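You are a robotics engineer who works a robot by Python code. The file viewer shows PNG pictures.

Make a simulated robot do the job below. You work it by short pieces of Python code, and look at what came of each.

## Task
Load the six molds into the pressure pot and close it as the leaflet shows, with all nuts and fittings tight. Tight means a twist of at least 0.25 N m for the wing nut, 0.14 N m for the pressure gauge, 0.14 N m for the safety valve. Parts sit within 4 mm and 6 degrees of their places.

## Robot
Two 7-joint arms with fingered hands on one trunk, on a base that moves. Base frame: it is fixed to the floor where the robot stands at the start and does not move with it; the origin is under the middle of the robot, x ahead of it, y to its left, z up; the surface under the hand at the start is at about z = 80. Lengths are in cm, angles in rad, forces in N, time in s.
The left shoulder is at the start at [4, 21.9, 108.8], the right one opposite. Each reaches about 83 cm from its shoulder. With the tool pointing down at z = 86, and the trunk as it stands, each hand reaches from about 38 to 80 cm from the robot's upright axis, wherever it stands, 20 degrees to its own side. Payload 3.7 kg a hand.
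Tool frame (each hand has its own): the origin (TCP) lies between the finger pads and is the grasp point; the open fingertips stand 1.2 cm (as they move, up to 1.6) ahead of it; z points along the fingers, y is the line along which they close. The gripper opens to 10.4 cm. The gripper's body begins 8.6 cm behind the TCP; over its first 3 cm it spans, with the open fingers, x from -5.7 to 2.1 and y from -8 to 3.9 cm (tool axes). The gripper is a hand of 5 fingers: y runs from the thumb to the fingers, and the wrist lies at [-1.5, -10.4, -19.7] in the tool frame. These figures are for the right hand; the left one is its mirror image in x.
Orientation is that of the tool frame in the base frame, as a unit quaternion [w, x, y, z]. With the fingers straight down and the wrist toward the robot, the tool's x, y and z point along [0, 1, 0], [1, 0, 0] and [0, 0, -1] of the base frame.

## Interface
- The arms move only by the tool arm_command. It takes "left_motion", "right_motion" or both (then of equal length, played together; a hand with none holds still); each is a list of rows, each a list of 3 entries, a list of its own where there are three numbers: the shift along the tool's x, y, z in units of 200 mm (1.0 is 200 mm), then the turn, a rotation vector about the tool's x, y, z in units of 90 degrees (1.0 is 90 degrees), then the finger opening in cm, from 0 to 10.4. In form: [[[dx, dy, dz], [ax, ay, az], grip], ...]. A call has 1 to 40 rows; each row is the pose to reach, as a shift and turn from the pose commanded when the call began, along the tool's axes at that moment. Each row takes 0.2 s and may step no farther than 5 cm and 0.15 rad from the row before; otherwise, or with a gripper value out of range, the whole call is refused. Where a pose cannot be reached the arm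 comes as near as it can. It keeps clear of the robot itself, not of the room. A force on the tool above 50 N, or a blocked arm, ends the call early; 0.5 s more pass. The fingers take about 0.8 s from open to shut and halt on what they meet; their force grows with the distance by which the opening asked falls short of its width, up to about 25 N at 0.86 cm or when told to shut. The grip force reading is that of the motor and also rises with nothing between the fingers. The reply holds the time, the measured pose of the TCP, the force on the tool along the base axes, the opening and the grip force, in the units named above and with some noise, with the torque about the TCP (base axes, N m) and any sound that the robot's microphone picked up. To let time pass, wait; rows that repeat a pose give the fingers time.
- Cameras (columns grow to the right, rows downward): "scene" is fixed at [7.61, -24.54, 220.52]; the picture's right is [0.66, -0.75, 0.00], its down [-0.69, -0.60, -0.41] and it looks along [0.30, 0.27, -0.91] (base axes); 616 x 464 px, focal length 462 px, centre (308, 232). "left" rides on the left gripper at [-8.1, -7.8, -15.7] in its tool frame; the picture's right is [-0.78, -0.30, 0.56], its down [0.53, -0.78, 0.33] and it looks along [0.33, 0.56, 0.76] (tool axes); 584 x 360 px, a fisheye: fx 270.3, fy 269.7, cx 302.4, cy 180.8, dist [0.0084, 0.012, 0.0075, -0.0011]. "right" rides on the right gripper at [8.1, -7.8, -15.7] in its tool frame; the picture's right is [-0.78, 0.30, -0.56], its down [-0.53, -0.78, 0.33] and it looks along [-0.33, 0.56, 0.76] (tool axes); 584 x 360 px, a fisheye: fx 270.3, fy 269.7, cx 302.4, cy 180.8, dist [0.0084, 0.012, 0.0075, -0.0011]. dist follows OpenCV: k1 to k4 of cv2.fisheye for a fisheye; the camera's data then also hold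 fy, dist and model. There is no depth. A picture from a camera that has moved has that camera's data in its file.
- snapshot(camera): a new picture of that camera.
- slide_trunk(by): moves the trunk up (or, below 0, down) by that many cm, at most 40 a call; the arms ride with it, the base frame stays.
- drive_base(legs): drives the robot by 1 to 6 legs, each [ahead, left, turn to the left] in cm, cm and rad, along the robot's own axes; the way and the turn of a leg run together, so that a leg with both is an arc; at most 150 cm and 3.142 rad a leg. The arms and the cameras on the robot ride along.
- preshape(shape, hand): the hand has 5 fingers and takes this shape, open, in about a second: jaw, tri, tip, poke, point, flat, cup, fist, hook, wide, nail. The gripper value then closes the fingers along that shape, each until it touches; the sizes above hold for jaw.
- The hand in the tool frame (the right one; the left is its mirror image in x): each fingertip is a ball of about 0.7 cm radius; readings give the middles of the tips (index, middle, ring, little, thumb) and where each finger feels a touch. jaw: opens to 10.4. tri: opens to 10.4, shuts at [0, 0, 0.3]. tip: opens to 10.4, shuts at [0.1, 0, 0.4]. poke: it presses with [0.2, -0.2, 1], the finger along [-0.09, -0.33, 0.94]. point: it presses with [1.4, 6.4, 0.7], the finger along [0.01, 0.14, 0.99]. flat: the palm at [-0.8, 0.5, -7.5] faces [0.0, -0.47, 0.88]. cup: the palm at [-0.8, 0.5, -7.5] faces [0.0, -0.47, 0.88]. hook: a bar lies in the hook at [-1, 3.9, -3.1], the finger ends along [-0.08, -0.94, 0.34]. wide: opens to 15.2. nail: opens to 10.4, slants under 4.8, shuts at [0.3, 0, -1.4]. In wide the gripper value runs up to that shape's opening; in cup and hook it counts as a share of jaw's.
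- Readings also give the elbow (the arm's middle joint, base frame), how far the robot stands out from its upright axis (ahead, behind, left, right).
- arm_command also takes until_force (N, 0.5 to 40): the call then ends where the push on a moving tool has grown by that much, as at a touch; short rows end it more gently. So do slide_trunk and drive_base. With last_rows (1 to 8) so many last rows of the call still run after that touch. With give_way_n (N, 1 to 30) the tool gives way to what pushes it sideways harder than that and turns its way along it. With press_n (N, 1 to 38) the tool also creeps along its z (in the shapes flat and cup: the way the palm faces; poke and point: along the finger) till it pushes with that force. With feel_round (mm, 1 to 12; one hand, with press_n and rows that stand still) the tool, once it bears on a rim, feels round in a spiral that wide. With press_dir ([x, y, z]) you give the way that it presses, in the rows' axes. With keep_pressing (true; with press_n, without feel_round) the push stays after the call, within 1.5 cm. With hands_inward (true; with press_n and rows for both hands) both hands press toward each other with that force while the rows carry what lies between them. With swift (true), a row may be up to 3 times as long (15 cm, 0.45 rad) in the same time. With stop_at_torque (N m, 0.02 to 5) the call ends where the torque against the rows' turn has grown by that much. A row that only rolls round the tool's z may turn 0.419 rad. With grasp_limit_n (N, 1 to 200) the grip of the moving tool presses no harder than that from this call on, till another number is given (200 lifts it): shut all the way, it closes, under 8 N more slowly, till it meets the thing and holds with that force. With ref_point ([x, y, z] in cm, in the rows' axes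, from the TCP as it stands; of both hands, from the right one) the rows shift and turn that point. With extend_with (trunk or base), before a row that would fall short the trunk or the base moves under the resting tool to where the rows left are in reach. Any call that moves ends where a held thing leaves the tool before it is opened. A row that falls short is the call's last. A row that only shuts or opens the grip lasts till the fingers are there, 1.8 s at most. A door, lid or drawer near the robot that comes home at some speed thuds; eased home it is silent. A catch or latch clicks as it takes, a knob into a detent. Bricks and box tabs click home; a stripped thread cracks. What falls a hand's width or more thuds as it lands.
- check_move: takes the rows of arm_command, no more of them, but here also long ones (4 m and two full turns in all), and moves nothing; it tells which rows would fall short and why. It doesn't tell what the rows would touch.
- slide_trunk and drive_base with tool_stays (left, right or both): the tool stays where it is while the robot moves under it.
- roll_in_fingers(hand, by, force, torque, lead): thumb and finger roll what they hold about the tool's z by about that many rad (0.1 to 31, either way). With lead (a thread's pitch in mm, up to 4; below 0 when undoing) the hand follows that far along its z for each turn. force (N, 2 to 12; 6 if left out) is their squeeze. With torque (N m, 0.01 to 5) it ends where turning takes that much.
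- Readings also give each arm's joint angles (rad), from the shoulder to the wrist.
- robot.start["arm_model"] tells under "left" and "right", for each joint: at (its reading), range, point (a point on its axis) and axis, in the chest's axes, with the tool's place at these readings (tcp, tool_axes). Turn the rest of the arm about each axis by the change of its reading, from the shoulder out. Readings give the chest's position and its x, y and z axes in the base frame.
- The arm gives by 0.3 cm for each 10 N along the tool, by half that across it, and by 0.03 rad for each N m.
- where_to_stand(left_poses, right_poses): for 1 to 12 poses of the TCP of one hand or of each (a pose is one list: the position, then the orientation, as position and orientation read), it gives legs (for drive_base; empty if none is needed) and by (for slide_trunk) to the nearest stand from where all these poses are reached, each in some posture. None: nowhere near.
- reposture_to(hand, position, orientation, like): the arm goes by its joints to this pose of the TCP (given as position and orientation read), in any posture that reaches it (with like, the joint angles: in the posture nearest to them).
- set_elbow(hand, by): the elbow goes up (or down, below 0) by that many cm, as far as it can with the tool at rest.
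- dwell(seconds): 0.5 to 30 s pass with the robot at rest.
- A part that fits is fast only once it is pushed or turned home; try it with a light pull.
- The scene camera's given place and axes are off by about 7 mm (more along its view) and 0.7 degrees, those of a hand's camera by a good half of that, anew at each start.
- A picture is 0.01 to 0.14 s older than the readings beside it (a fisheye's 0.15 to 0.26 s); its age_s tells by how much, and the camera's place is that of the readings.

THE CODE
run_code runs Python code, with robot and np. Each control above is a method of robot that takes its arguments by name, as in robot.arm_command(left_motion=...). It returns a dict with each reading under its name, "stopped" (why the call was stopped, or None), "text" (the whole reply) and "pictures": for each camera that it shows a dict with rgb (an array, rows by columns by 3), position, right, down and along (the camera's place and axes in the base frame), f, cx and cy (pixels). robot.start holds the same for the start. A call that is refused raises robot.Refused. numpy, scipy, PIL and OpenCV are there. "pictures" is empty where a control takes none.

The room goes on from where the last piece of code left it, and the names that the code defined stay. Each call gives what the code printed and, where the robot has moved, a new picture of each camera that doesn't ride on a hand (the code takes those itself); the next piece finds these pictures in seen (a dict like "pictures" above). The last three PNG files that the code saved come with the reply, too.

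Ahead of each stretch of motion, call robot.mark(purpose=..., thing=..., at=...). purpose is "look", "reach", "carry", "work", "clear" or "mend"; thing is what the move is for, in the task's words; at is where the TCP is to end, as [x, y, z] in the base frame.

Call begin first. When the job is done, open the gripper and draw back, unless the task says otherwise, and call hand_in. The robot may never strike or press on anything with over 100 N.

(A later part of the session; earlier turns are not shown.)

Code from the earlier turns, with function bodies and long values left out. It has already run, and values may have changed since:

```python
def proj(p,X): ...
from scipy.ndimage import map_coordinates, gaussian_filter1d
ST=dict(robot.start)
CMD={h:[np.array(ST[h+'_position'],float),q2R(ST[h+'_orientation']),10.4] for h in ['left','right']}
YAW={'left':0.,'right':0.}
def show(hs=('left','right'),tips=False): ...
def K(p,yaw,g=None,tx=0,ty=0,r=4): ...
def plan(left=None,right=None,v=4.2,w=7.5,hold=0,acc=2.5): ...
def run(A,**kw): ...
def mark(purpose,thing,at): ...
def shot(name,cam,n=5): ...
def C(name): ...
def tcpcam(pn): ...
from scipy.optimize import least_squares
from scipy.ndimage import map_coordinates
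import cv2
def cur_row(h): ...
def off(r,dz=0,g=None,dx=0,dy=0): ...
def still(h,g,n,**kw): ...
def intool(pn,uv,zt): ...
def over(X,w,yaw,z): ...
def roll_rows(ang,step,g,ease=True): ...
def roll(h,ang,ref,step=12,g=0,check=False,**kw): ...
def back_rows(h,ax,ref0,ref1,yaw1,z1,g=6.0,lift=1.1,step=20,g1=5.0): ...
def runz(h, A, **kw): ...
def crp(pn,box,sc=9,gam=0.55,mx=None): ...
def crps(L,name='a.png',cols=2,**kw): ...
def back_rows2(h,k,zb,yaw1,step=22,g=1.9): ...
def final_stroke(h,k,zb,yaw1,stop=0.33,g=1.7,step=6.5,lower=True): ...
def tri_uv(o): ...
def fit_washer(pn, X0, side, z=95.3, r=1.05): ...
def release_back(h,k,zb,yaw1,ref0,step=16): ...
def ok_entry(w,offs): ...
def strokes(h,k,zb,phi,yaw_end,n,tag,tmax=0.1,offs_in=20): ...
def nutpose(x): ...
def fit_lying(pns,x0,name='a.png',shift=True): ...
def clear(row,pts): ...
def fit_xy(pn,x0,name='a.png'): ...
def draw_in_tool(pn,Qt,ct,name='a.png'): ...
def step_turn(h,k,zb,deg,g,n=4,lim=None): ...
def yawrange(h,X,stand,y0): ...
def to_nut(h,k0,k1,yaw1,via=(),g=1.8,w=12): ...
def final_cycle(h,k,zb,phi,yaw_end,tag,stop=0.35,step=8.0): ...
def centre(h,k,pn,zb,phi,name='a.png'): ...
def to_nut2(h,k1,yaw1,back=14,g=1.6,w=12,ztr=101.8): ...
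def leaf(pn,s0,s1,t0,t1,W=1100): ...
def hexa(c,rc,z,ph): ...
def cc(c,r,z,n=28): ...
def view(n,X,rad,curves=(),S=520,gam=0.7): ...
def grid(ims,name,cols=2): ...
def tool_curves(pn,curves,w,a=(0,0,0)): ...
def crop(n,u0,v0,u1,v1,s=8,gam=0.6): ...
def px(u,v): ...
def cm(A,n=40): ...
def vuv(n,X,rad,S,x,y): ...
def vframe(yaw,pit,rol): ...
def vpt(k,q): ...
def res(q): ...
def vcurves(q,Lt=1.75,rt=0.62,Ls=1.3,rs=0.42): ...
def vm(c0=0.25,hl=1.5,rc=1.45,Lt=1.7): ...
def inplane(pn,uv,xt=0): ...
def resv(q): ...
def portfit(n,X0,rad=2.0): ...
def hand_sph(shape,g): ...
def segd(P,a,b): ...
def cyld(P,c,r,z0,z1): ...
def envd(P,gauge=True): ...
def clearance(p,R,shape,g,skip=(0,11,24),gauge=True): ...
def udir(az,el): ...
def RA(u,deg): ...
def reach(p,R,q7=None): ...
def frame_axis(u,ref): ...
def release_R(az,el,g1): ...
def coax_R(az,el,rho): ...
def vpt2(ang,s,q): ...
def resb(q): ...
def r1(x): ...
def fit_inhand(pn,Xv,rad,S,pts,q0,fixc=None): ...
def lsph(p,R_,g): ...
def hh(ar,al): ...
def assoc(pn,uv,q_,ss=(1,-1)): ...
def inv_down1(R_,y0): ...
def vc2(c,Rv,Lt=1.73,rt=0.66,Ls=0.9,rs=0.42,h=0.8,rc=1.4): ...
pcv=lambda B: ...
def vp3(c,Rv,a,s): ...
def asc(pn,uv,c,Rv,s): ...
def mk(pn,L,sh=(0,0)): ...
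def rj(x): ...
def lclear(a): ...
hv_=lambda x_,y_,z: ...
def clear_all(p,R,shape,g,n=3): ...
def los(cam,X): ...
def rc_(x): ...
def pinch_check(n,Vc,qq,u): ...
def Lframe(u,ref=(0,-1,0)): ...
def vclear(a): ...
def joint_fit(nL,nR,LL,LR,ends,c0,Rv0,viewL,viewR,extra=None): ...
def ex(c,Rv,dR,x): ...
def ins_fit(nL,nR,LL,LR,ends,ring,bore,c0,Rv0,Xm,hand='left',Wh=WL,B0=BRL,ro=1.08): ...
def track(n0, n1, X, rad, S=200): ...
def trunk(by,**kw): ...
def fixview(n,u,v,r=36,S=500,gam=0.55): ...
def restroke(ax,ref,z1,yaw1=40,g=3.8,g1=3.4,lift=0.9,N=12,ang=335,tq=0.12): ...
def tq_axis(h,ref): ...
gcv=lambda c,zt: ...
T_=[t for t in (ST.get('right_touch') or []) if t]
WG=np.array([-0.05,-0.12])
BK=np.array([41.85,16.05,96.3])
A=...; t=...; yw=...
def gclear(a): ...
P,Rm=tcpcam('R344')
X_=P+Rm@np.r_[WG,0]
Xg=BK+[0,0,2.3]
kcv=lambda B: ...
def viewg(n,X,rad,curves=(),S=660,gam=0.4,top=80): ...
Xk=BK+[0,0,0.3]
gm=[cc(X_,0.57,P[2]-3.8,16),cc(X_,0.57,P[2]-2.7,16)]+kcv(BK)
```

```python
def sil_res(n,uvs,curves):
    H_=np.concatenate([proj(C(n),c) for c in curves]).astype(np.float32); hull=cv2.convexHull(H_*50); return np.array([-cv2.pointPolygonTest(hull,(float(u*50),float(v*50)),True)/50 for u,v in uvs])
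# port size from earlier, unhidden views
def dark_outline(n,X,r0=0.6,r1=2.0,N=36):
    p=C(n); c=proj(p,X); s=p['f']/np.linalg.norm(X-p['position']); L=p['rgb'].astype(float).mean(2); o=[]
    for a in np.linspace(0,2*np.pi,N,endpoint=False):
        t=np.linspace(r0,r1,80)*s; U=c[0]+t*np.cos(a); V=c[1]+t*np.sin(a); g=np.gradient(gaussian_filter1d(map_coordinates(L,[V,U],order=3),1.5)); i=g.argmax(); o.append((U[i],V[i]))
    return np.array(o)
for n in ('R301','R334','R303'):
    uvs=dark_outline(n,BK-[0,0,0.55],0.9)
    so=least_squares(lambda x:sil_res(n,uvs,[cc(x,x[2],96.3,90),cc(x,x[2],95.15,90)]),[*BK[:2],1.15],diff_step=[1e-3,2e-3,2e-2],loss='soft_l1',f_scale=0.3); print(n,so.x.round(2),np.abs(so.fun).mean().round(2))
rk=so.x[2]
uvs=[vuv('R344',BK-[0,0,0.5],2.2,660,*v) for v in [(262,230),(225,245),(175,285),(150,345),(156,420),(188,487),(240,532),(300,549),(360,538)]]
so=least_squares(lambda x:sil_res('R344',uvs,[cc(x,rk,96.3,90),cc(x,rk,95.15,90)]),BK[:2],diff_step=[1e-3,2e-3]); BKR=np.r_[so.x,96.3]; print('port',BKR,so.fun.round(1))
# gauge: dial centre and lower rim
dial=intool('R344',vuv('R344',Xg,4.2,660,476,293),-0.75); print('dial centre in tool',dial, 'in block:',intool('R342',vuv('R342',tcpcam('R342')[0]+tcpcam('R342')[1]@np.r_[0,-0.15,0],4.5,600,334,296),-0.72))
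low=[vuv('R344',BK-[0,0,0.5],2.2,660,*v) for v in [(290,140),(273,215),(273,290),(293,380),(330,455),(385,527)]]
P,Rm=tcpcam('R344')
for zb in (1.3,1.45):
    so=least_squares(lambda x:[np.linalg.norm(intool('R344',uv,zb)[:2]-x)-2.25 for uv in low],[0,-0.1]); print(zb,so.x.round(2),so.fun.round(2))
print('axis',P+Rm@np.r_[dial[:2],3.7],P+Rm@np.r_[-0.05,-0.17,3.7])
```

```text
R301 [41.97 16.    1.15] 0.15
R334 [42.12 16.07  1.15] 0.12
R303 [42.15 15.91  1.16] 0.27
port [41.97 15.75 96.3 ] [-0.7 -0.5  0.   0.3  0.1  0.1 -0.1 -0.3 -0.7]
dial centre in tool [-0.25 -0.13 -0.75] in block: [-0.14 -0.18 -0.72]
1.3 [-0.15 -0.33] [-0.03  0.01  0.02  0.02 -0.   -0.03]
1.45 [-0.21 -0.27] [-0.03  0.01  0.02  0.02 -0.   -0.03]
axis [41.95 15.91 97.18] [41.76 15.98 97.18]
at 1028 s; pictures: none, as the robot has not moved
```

```python
r0=cur_row('right'); r=run({'right':np.array([off(r0,-0.05,None,0.15,-0.2)]*3)}); show('right')
shot('R345','right',6); shot('L345','left',6)
for X_2,rad in (([42.7,21.9,96.8],2.2),([35.6,14.8,99.4],2),([30.6,8.8,96],2.2),([25,16.6,96.8],2.2)):
    try: print(track('R344','R345',np.array(X_2),rad))
    except Exception as e: print('no track')
print(tcpcam('R345')[0]-tcpcam('R344')[0])
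grid([viewg('L344',Xk,2.2,gam=0.6,S=500),viewg('L345',Xk,2.2,gam=0.6,S=500)],'a.png')
```

```text
t 1028.4 stopped: None | base [-5.29, 22.22, 0.003] chest z 115.33
right p [ 41.96  15.85 100.95] ypt [57.8 -0.1 -0.2] cmd-p [0.06 0.13 0.  ] F [0.2, 0.3, -1.0] T [-0.01, -0.01, 0.02] w 4.01 gf 10.7 q [ 1.72  0.76 -1.59  1.87 -1.53  0.98 -3.  ] elb [23.08, -19.36, 119.04]
  >> left_mean force: [0.13, -0.14, -0.02]
  >> right_mean force: [0.22, -0.39, -0.98]
  >> right_touch: [[0.72, 2.02, 0.4], [-0.67, 2.19, 0.38], -, -, [-0.01, -2.44, 0.28]]
  >> right joints allow a turn about the tool's z of: [6.283, 0.0]
(array([ 0.06, -0.29], dtype=float32), 0.957)
(array([ 0.06, -0.32], dtype=float32), 0.998)
(array([ 0.09, -0.01], dtype=float32), 0.931)
(array([ 0.04, -0.33], dtype=float32), 0.997)
[ 0.14 -0.25  0.01]
at 1028 s; pictures: scene, a.png
```

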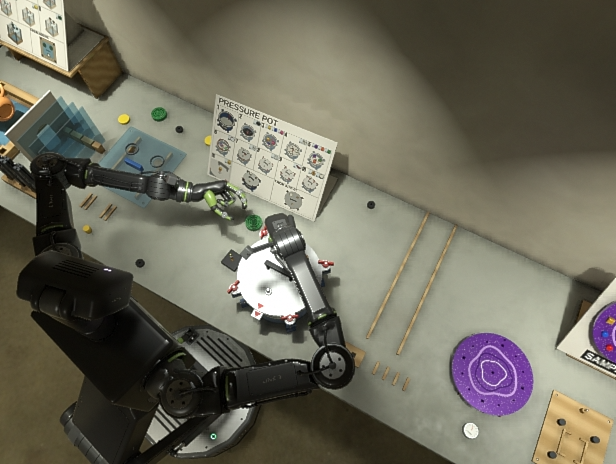

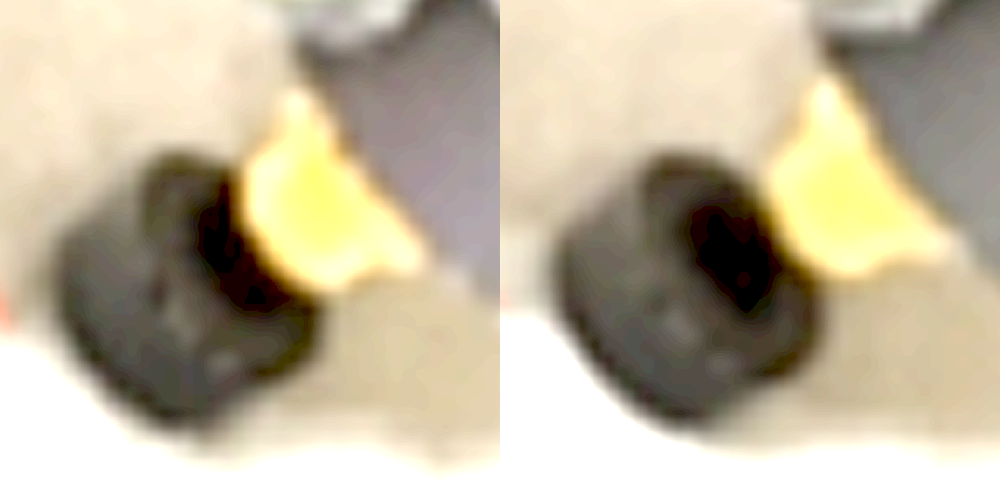

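```python
r0=cur_row('right'); r=run({'right':np.array([off(r0,0,None,0.1,0.1)]*3)}); show('right')
shot('R346','right',6); shot('L346','left',6)
for X_2,rad in (([42.7,21.9,96.8],2.2),([35.6,14.8,99.4],2),([25,16.6,96.8],2.2)): print(track('R344','R346',np.array(X_2),rad))
print(tcpcam('R346')[0]-tcpcam('R344')[0])
ax=lambda B:[np.linspace(B-[0,0,1.2],B+[0,0,3],40)]
grid([viewg('L345',Xk,2.2,gam=0.6,S=600),viewg('L346',Xk,2.2,ax(BK+[-0.02,0,0]),gam=0.6,S=600)],'a.png')
```

```text
t 1029.1 stopped: None | base [-5.29, 22.22, 0.003] chest z 115.33
right p [ 42.11  15.9  100.96] ypt [57.8 -0.1 -0.2] cmd-p [ 0.01  0.18 -0.01] F [-0.5, -1.0, -1.0] T [0.02, 0.01, 0.03] w 4.01 gf 11.0 q [ 1.72  0.75 -1.59  1.87 -1.53  0.98 -3.  ] elb [23.01, -19.1, 119.27]
  >> left_mean force: [0.01, -0.16, 0.48]
  >> right_mean force: [-0.46, 0.15, -0.77]
  >> right_touch: [[0.67, 2.14, 0.37], [-0.66, 2.14, 0.21], -, -, [0.02, -2.49, 0.32]]
  >> right joints allow a turn about the tool's z of: [6.283, 0.0]
(array([ 0.12, -0.22], dtype=float32), 0.957)
(array([ 0.17, -0.2 ], dtype=float32), 0.995)
(array([ 0.19, -0.21], dtype=float32), 0.997)
[ 0.29 -0.12  0.03]
at 1029 s; pictures: scene, a.png
```

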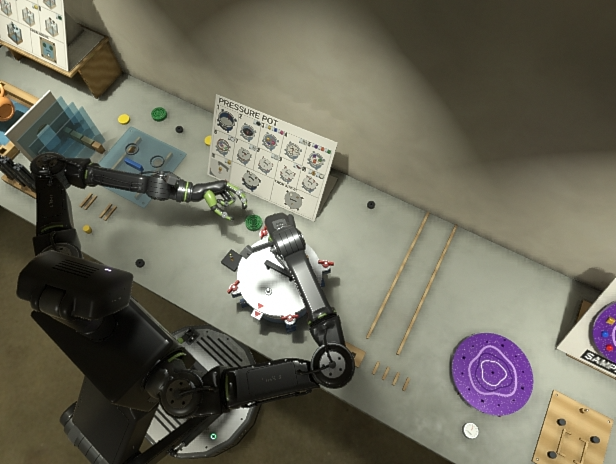

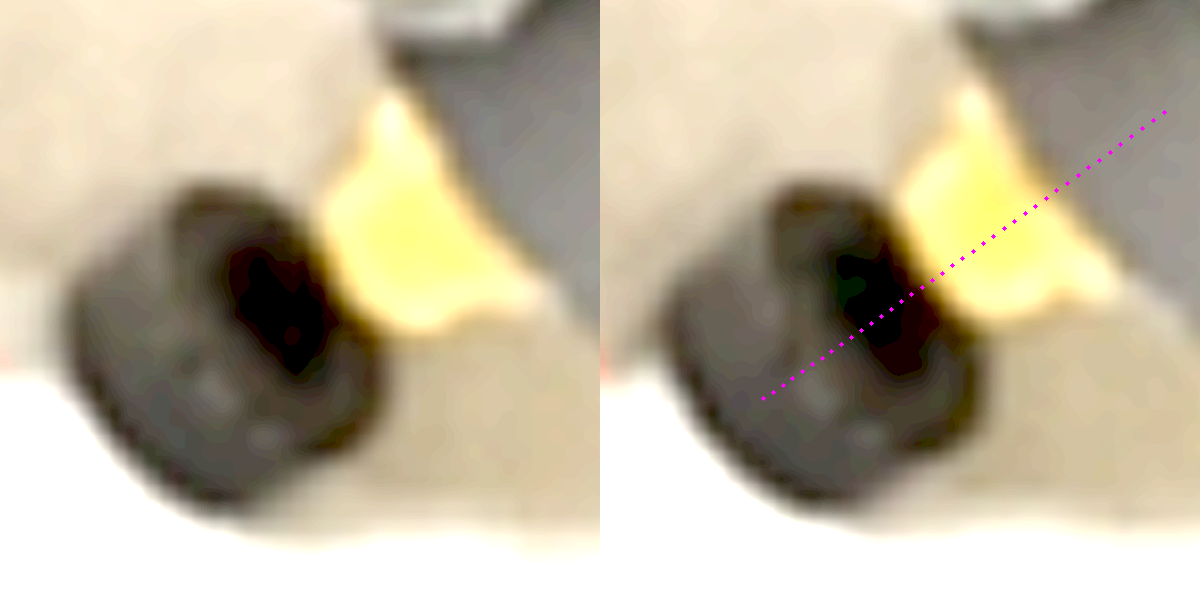

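```python
mark('work','pressure gauge',[42.1,15.9,99.5])
r=trunk(-1.05); show('right',True)
shot('R347','right',6); shot('L347','left',6); print(tcpcam('R347')[0])
uvR=proj(C('R346'),tcpcam('R346')[0])
grid([fixview('R346',*uvR,56),fixview('R347',*uvR,56),viewg('L346',Xg,4,ax(BK),gam=0.6,S=500),viewg('L347',Xg,4,ax(BK),gam=0.6,S=500)],'a.png')
```

```text
t 1030.0 stopped: None | base [-5.29, 22.22, 0.003] chest z 114.31
right p [ 42.03  16.1  100.02] ypt [57.8 -0.1 -0.2] cmd-p [ 0.09 -0.02 -0.12] F [-0.3, 0.5, 0.5] T [0.14, -0.14, -0.01] w 3.5 gf 10.6 q [ 1.71  0.75 -1.57  1.87 -1.53  0.99 -3.  ] elb [23.05, -19.24, 117.6]
  tips [[0.86, 2.24, 0.43], [-0.92, 2.43, 0.36], [-2.47, -0.32, -6.69], [-3.74, -0.56, -7.04], [-0.01, -2.74, 0.25]]
  >> right_touch: [[0.83, 2.05, 0.4], [-0.55, 2.17, 1.13], -, -, [0.04, -2.48, 0.29]]
[42.02 16.01 99.83]
at 1030 s; pictures: scene, a.png
```

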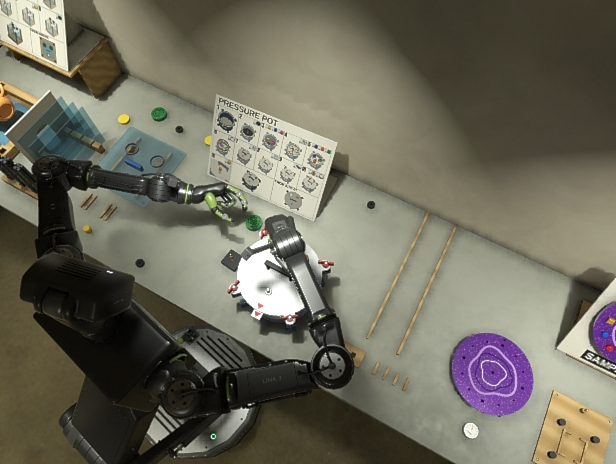

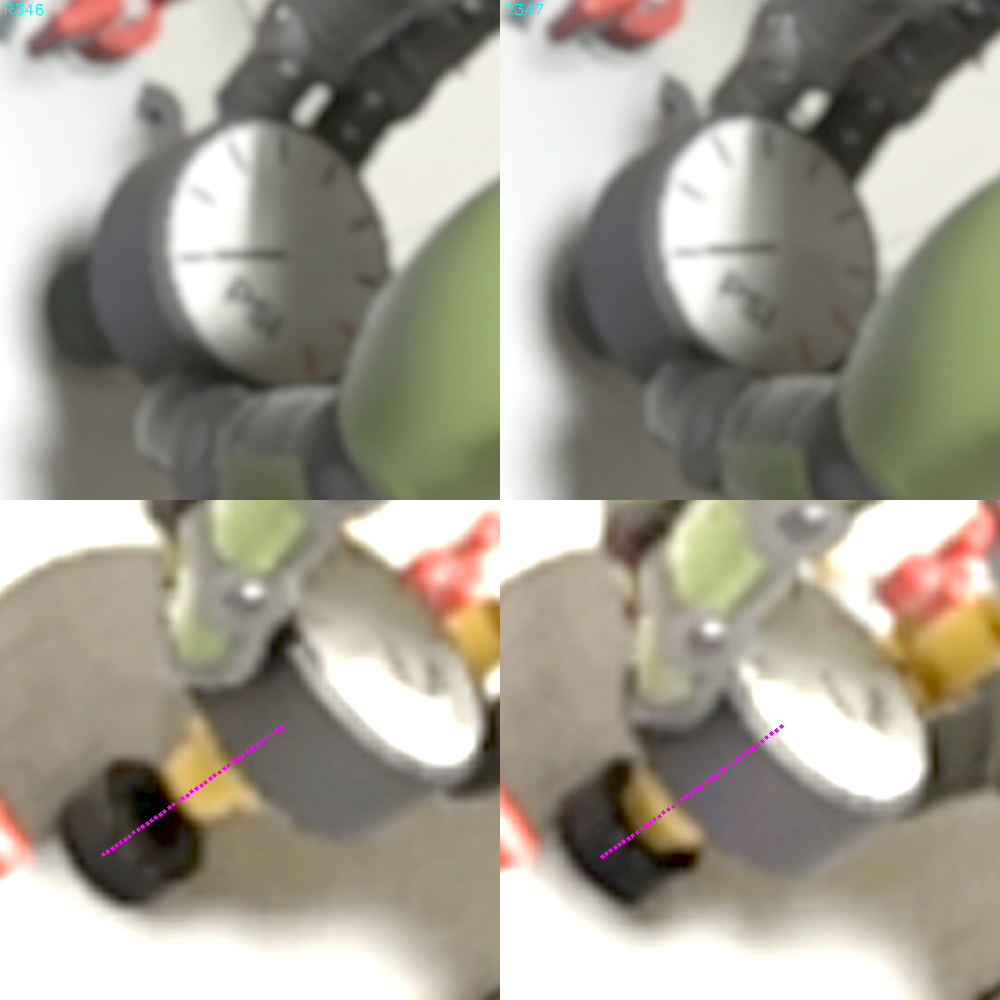

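```python
REFG=np.array([0,-0.15]); t=roll('right',345,REFG,check=True,g=0); print(t[:200])
ang=345 if 'every row' in t else 320
r=roll('right',ang,REFG,step=12,stop_at_torque=0.12); show('right',True)
shot('R348','right',5); shot('L348','left',5); print(tcpcam('R348')[0])
grid([fixview('R347',*uvR,56),fixview('R348',*uvR,56),viewg('L347',Xg,4,ax(BK),gam=0.6,S=500),viewg('L348',Xg,4,ax(BK),gam=0.6,S=500)],'a.png')
```

```text
every row is in reach
t 1036.5 stopped: None | base [-5.29, 22.23, 0.003] chest z 114.14
right p [42.12 16.   99.81] ypt [-286.9   -0.1    0. ] cmd-p [0. 0. 0.] F [-0.4, -0.3, -0.7] T [0.08, 0.01, 0.04] w 3.42 gf 10.9 q [ 2.26  0.54 -2.36  1.75 -0.56  0.58  2.42] elb [21.29, -14.0, 130.57]
  tips [[0.9, 2.27, 0.36], [-0.91, 2.47, 0.41], [-2.47, -0.32, -6.69], [-3.74, -0.56, -7.04], [-0.01, -2.74, 0.25]]
  >> right_touch: [[0.72, 2.15, 0.4], [-0.53, 2.23, 1.14], -, -, [-0.05, -2.48, 0.28]]
  >> right joints allow a turn about the tool's z of: [0.349, -5.934]
[41.85 16.05 99.85]
at 1037 s; pictures: scene, a.png
```

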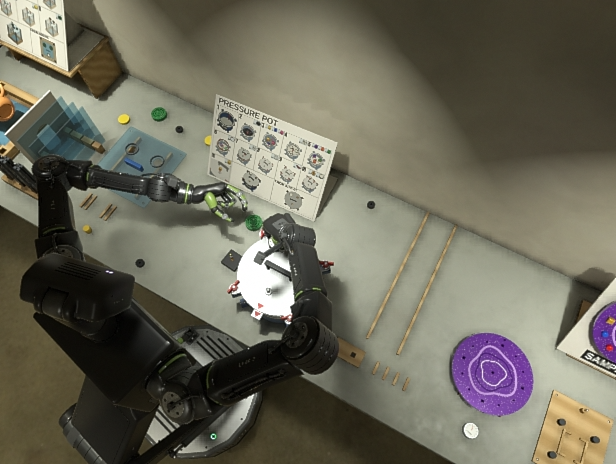

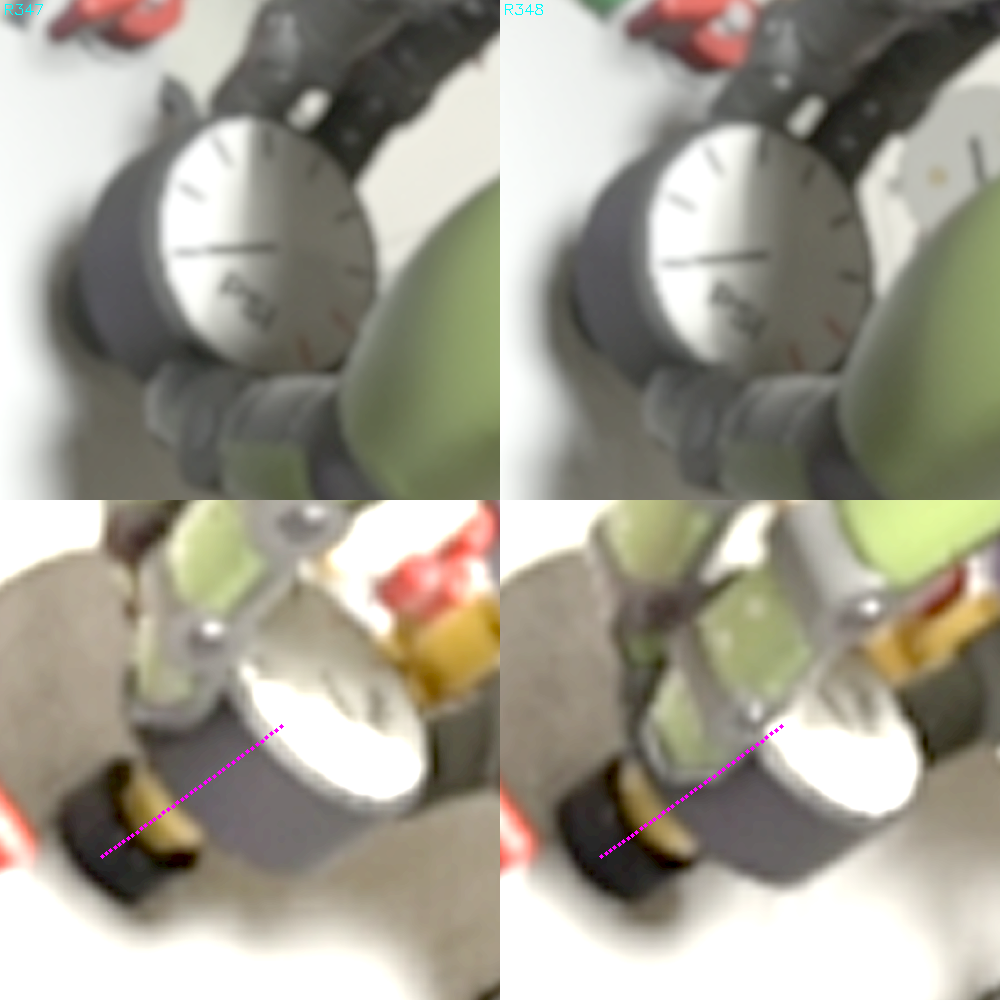

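```python
AXG=np.array([41.95,15.9])
r=restroke(AXG,REFG,99.45,yaw1=55,g=5.6,g1=5.2,lift=0.5,N=11,ang=345,tq=0.1)
shot('R349','right',5); shot('L349','left',5); print(tcpcam('R349')[0])
grid([fixview('R348',*uvR,56),fixview('R349',*uvR,56),viewg('L348',Xg,4,ax(BK),gam=0.6,S=500),viewg('L349',Xg,4,ax(BK),gam=0.6,S=500)],'a.png')
```

```text
t 1041.8 stopped: None | base [-5.29, 22.22, 0.003] chest z 114.02
right p [41.94 16.14 99.49] ypt [55.   0.3  0. ] cmd-p [ 0.1  -0.12 -0.04] F [0.1, 0.0, 0.5] T [-0.01, -0.03, 0.0] w 5.14 gf 0.1 q [ 1.99  0.71 -1.93  1.89 -1.42  0.77 -2.94] elb [22.29, -18.14, 123.57]
  >> right joints allow a turn about the tool's z of: [6.109, 0.0]
t 1042.9 stopped: None | base [-5.29, 22.22, 0.003] chest z 114.02
right p [41.95 16.14 99.45] ypt [55.   0.3  0. ] cmd-p [0. 0. 0.] F [0.5, 0.6, -1.2] T [-0.03, 0.02, -0.03] w 4.21 gf 10.7 q [ 1.99  0.71 -1.93  1.89 -1.42  0.77 -2.94] elb [22.29, -18.14, 123.57]
  tips [[0.91, 2.74, 0.46], [-0.91, 2.71, 0.38], [-2.44, -0.76, -5.89], [-3.63, -0.72, -6.48], [-0.06, -2.97, 0.26]]
  >> left_mean force: [-0.11, 0.09, -0.07]
  >> right_mean force: [0.47, 0.1, -0.11]
  >> right_touch: [[0.67, 2.13, 0.44], [-0.61, 2.29, 0.41], -, -, [-0.05, -2.4, 0.19]]
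  >> right joints allow a turn about the tool's z of: [6.109, 0.0]
t 1049.5 stopped: None | base [-5.29, 22.22, 0.003] chest z 114.08
right p [41.87 16.08 99.37] ypt [-290.5    0.4    0.2] cmd-p [0. 0. 0.] F [2.4, -1.8, -0.2] T [0.02, -0.02, 0.02] w 4.03 gf 10.8 q [ 2.29  0.51 -2.4   1.78 -0.57  0.53  2.49] elb [20.91, -13.29, 131.78]
  tips [[0.85, 2.59, 0.35], [-0.81, 2.59, 0.41], [-2.47, -0.51, -6.48], [-3.72, -0.55, -7.1], [-0.12, -2.94, 0.38]]
  >> right_touch: [[0.71, 2.05, 0.42], [-0.67, 2.16, 0.36], -, -, [0.09, -2.49, 0.32]]
  >> right joints allow a turn about the tool's z of: [0.175, -5.934]
[41.87 16.12 99.4 ]
at 1049 s; pictures: scene, a.png
```

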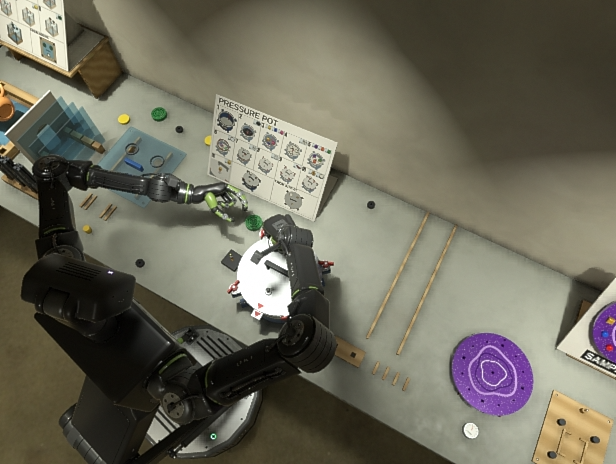

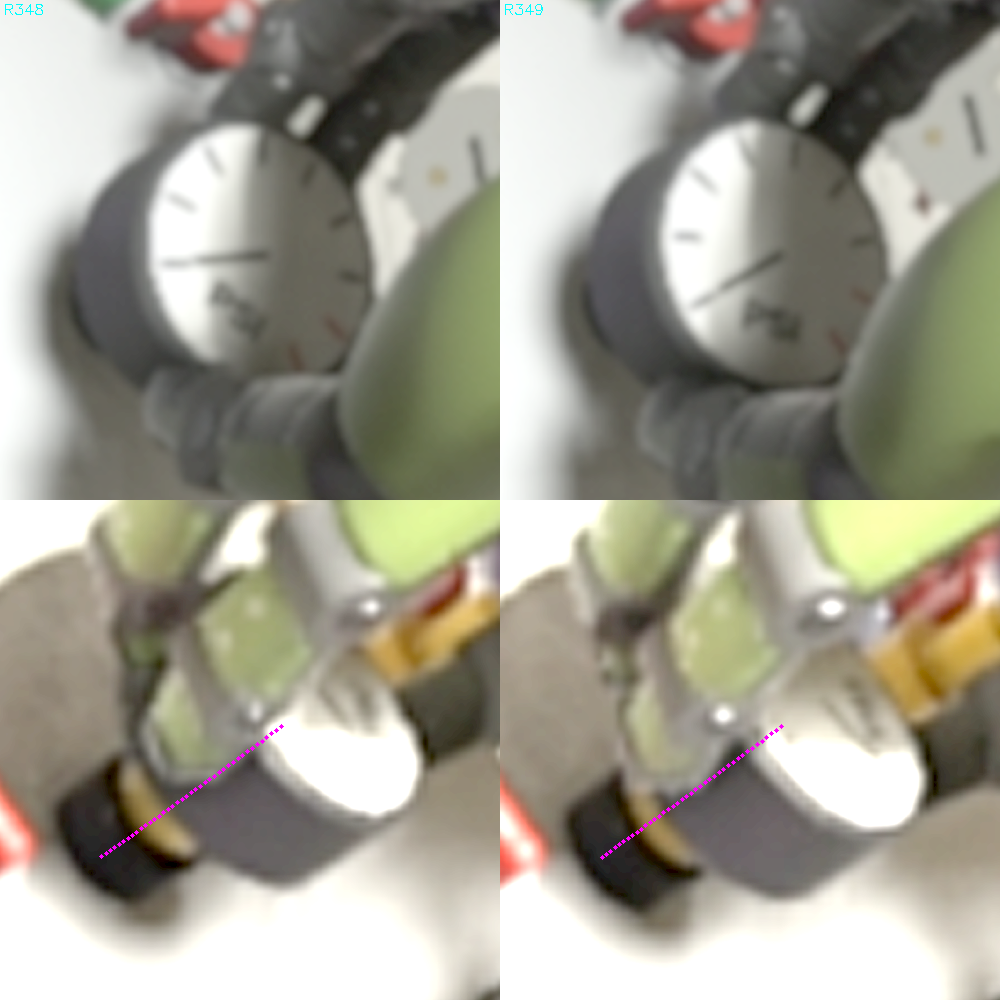

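```python
import inspect
show('right',True); show('left',True)
print(YAW, CMD)
```

```text
t 1049.5 stopped: None | base [-5.29, 22.22, 0.003] chest z 114.08
right p [41.87 16.08 99.37] ypt [-290.5    0.4    0.2] cmd-p [0. 0. 0.] F [2.4, -1.8, -0.2] T [0.02, -0.02, 0.02] w 4.03 gf 10.8 q [ 2.29  0.51 -2.4   1.78 -0.57  0.53  2.49] elb [20.91, -13.29, 131.78]
  tips [[0.85, 2.59, 0.35], [-0.81, 2.59, 0.41], [-2.47, -0.51, -6.48], [-3.72, -0.55, -7.1], [-0.12, -2.94, 0.38]]
  >> right_touch: [[0.71, 2.05, 0.42], [-0.67, 2.16, 0.36], -, -, [0.09, -2.49, 0.32]]
  >> right joints allow a turn about the tool's z of: [0.175, -5.934]
t 1049.5 stopped: None | base [-5.29, 22.22, 0.003] chest z 114.08
left p [ 41.    29.92 101.43] ypt [  0.1   0.1 -69.3] cmd-p [0.   0.08 0.02] F [1.3, -0.5, -0.3] T [0.0, 0.01, -0.01] w 3.56 gf 0.1 q [ 1.3   1.13 -1.51  2.15  0.83 -0.23  1.91] elb [13.06, 72.52, 110.39]
  tips [[-0.93, 2.51, 0.36], [0.94, 2.5, 0.39], [2.52, -0.66, -5.53], [3.57, -0.76, -6.19], [-0.06, -2.53, 0.34]]
  >> right_touch: [[0.71, 2.05, 0.42], [-0.67, 2.16, 0.36], -, -, [0.09, -2.49, 0.32]]
  >> right joints allow a turn about the tool's z of: [0.175, -5.934]
{'left': np.float64(0.0), 'right': np.float64(-290.5071960426603)} {'left': [array([ 41.  ,  30.  , 101.45]), array([[ 0.  ,  1.  ,  0.  ],
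       [ 0.34,  0.  , -0.94],
       [-0.94,  0.  , -0.34]]), 3.6], 'right': [array([41.87, 16.08, 99.37]), array([[-0.94,  0.35, -0.01],
       [ 0.35,  0.94, -0.01],
       [ 0.  , -0.01, -1.  ]]), 0]}
at 1049 s; pictures: none, as the robot has not moved
```

```python
mark('work','pressure gauge',[41.95,15.9,99.3])
r=restroke(AXG,REFG,99.3,yaw1=55,g=5.6,g1=5.2,lift=0.5,N=11,ang=345,tq=0.1)
print(r['text'][:1500]); print(tq_axis('right',REFG), YAW)
shot('g_l3','left',1) if False else None
```

```text
t 1054.6 stopped: None | base [-5.29, 22.22, 0.003] chest z 114.14
right p [42.12 16.02 99.48] ypt [55.4 -0.3 -0.3] cmd-p [-0.08  0.   -0.18] F [0.5, 0.2, 0.3] T [0.0, -0.02, -0.03] w 5.19 gf 0.1 q [ 1.97  0.72 -1.92  1.89 -1.43  0.76 -2.95] elb [22.23, -18.24, 123.38]
  >> right joints allow a turn about the tool's z of: [6.109, 0.0]
t 1056.1 stopped: None | base [-5.29, 22.22, 0.003] chest z 114.14
right p [42.11 16.   99.47] ypt [55.4 -0.3 -0.3] cmd-p [0. 0. 0.] F [-0.3, -0.4, -0.4] T [-0.02, -0.02, 0.0] w 4.09 gf 11.2 q [ 1.97  0.72 -1.92  1.89 -1.43  0.76 -2.95] elb [22.23, -18.24, 123.38]
  tips [[0.88, 2.51, 0.43], [-0.88, 2.64, 0.37], [-2.43, -0.74, -6.21], [-3.64, -0.77, -6.76], [-0.03, -2.99, 0.27]]
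  >> left_mean force: [-0.01, 0.06, 0.02]
  >> right_mean force: [-0.53, -0.56, -0.27]
  >> right_touch: [[0.76, 2.18, 0.38], [-0.72, 2.15, 0.38], -, -, [-0.03, -2.49, 0.3]]
  >> right joints allow a turn about the tool's z of: [6.109, 0.0]
t 1062.8 stopped: None | base [-5.29, 22.22, 0.003] chest z 114.05
right p [42.09 16.02 99.45] ypt [-289.7   -0.2   -0.2] cmd-p [0. 0. 0.] F [1.0, -2.1, -0.4] T [0.0, -0.01, 0.0] w 4.02 gf 10.7 q [ 2.26  0.54 -2.37  1.78 -0.62  0.54  2.51] elb [21.12, -14.24, 130.81]
  tips [[0.88, 2.51, 0.43], [-0.88, 2.64, 0.37], [-2.65, -0.43, -6.55], [-3.72, -0.51, -7.03], [0.03, -2.92, 0.38]]
  >> right_touch: [[0.76, 2.26, 0.4], [-0.63, 2.18, 0.32], -, -, [0.04, -2.53, 0.3]]
  >> right joints allow a turn about the tool's z of: [0.175, -5.934]
clock: 1062.8
left_position: [40.96, 30.02, 101.3]
left_orientation: [0.402, 0.581, 0.582, -0.402]
left_contact_force: [0.7, -0.7, -0.8]
left_wrist_torque: [0.01, 0.0, -0.01]
left_grip_width: 3.56
left_gripper_force: 0.1
left_shape: tri
left_fingertips: [[-0.93, 2.51, 0.36], [0.94, 2.5, 0.39], [2.52, -0.66, -5.53], [3.57, -0.76, -6.19], [-0.06, -2.53, 0.34]]
left_joint angles: [1.297, 1.134, -1.506, 2.147, 0.827, -0.229, 1.915]
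left_elbow: [13.23, 72.52, 109.9]
right_position: [42.09, 16.02, 99.45]
right_orientation: [0.002, 0.171, 0.985, 0.001]
right_contact_force: [1.0, -2.1, -0.4]
right_wrist_torque: [0.0, -0.01, 0.0]
right_grip_width: 4.02
right_gripper_force: 10.7
right_shape: tri
right_fingertips: [[0.88, 2.51, 0.43], [-0.88, 2.64, 0.37], [-2.65, -0.43, -6.55], [-3.72, -0.51, -7.03], [0.03, -2.92, 0.38]]
right_touch: [[0.76, 2.26, 0.4], [-0.63, 2.18, 0.32], -, -, [0.04, -2.53, 0.3]]
right_joint angles: [2.264, 0.538, -2.368, 1.782, -0.62, 0.541, 2.508]
right_elbow: [21.12, -14.24, 130.81]
right joints allow a turn about the tool's z of: [0.175, -5.934]
trunk travel left (down, up): [-37.9, 9.3]
robot x, y, heading: [-5.29, 22.22, 0.003]
stands out: [54.0, 35.7, 56.5, 44.6]
chest position: [-5.07, 22.85, 114.05]
chest axes: [[1.0, 0.0038, -0.0021], [-0.0038, 1.0, -0.0006], [0.0021, 0.0006, 1.0]]
-0.002 {'left': np.float64(0.0), 'right': np.float64(-289.69724476627795)}
at 1063 s; pictures: scene
```

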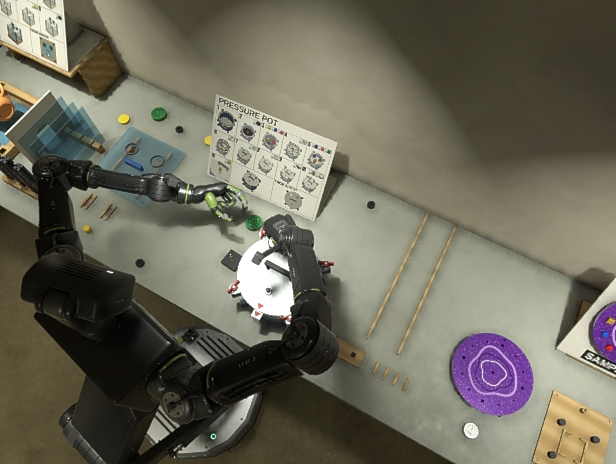

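```python
shot('gs3L','left',5); shot('gs3R','right',5)
Xq=np.array([41.95,15.9,97.0])
grid([viewg('gs3L',Xq,4.0,S=660,gam=0.6,top=97),viewg('gs3R',Xq,5.0,S=660,gam=0.6,top=97)],'gs3.png')
```

```text
at 1063 s; pictures: gs3.png
```

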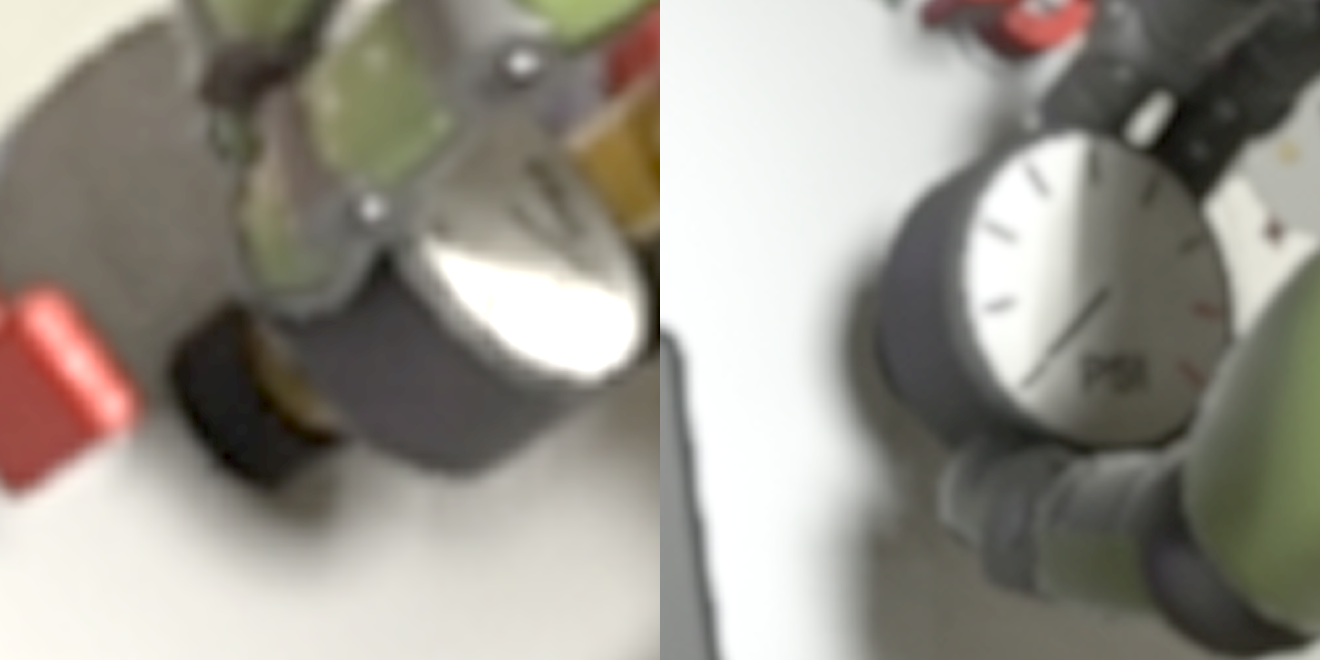

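```python
Ab=back_rows('right',AXG,REFG,REFG,-75,99.2,g=5.6,lift=0.5,step=20,g1=5.2); Ab[0,6]=4.9; Ab=np.r_[Ab,Ab[-1:]]
r=runz('right',Ab,swift=True); show('right')
if not r['stopped'] and 'short' not in r['text']:
    r=still('right',0,2,grasp_limit_n=16); show('right',True)
    T_=[t for t in (ST.get('right_touch') or []) if t]
    if len(T_)>=3 and np.linalg.norm(ST['right_contact_force'])<9:
        print(len(roll_rows(190,5,0)))
        r=roll('right',190,REFG,step=5,stop_at_torque=0.15); show('right',True); print(r['text'][:300]); print(tq_axis('right',REFG),YAW)
```

```text
t 1066.7 stopped: None | base [-5.29, 22.23, 0.003] chest z 114.13
right p [41.96 15.82 99.12] ypt [-74.9  -0.4  -0.2] cmd-p [ 0.03 -0.06  0.08] F [0.4, -0.7, 0.0] T [-0.02, -0.01, 0.01] w 5.12 gf 0.3 q [ 2.06  0.1  -2.04  1.56 -1.39  1.77 -0.55] elb [27.06, -0.44, 128.25]
  >> right joints allow a turn about the tool's z of: [3.84, -2.269]
t 1068.3 stopped: None | base [-5.29, 22.23, 0.003] chest z 114.13
right p [41.96 15.84 99.1 ] ypt [-75.1  -0.3  -0. ] cmd-p [0. 0. 0.] F [-0.3, 1.4, 0.5] T [0.05, -0.01, 0.02] w 3.9 gf 15.8 q [ 2.06  0.1  -2.04  1.56 -1.39  1.77 -0.55] elb [27.14, -0.48, 128.0]
  tips [[0.91, 2.66, 0.36], [-0.89, 2.64, 0.36], [-2.51, -0.59, -6.3], [-3.62, -0.8, -6.79], [-0.05, -3.02, 0.21]]
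  >> left_mean force: [-0.23, -0.16, -0.06]
  >> right_mean force: [-0.3, 0.63, 0.12]
  >> right_touch: [[0.73, 2.24, 0.39], [-0.68, 2.08, 0.39], -, -, [0.07, -2.45, 0.28]]
  >> right joints allow a turn about the tool's z of: [3.84, -2.269]
40
t 1071.0 stopped: stopped in row 10 (right hand): the torque grew by the amount asked; the commanded pose is now the measured one | base [-5.29, 22.22, 0.003] chest z 114.13
right p [41.73 15.76 99.11] ypt [-115.2   -0.3    0.3] cmd-p [0. 0. 0.] F [0.8, 1.9, 0.5] T [0.05, 0.0, 0.15] w 3.78 gf 16.4 q [ 1.96  0.02 -2.05  1.21 -1.09  1.96 -0.11] elb [28.34, 2.37, 125.39]
  tips [[0.91, 2.66, 0.36], [-0.89, 2.64, 0.36], [-2.52, -0.39, -6.44], [-3.73, -0.48, -7.07], [-0.05, -3.02, 0.21]]
  >> right_touch: [[0.7, 2.14, 0.38], [-0.68, 2.15, 0.39], -, -, [-0.02, -2.44, 0.31]]
  >> right joints allow a turn about the tool's z of: [3.142, -2.967]
  >> stopped in row 10 (right hand): the torque grew by the amount asked; the commanded pose is now the measured one
clock: 1071.0
left_position: [40.9, 30.08, 101.39]
left_orientation: [0.403, 0.581, 0.582, -0.402]
left_contact_force: [0.3, 0.3, 0.8]
left_wrist_torque: [0.02, 0.04, 0.01]
left_grip_width: 3.56
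left_gripper_force: 0.0
left_shape: tri
left_fingertips: [[-0.93, 2.51, 0.36], [0.94, 2.5, 0.39], [2.52, 
0.15 {'left': np.float64(0.0), 'right': np.float64(-115.18190122534507)}
at 1071 s; pictures: scene
```

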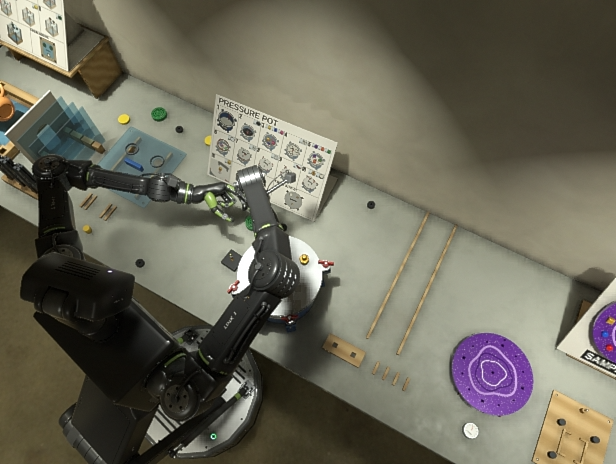

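```python
r=roll('right',36,REFG,step=2,stop_at_torque=0.07); show('right',True); print(tq_axis('right',REFG),YAW)
print([l for l in r['text'].split('\n') if 'sound' in l or 'crack' in l or 'heard' in l or 'micro' in l])
```

```text
t 1072.4 stopped: stopped in row 4 (right hand): the torque grew by the amount asked; the commanded pose is now the measured one | base [-5.29, 22.22, 0.003] chest z 114.13
right p [41.73 15.79 99.11] ypt [-119.5   -0.5    0. ] cmd-p [0. 0. 0.] F [0.6, 0.8, 0.1] T [0.01, -0.01, 0.23] w 3.81 gf 16.4 q [ 1.95  0.01 -2.05  1.17 -1.06  1.97 -0.06] elb [28.63, 2.03, 125.2]
  tips [[0.91, 2.66, 0.36], [-0.89, 2.64, 0.36], [-2.52, -0.39, -6.44], [-3.73, -0.48, -7.07], [0.02, -2.86, 0.3]]
  >> right_touch: [[0.79, 2.19, 0.31], [-0.7, 2.16, 0.32], -, -, [0.06, -2.55, 0.27]]
  >> right joints allow a turn about the tool's z of: [3.142, -2.967]
  >> stopped in row 4 (right hand): the torque grew by the amount asked; the commanded pose is now the measured one
0.23 {'left': np.float64(0.0), 'right': np.float64(-119.54544791903861)}
[]
at 1072 s; pictures: scene
```

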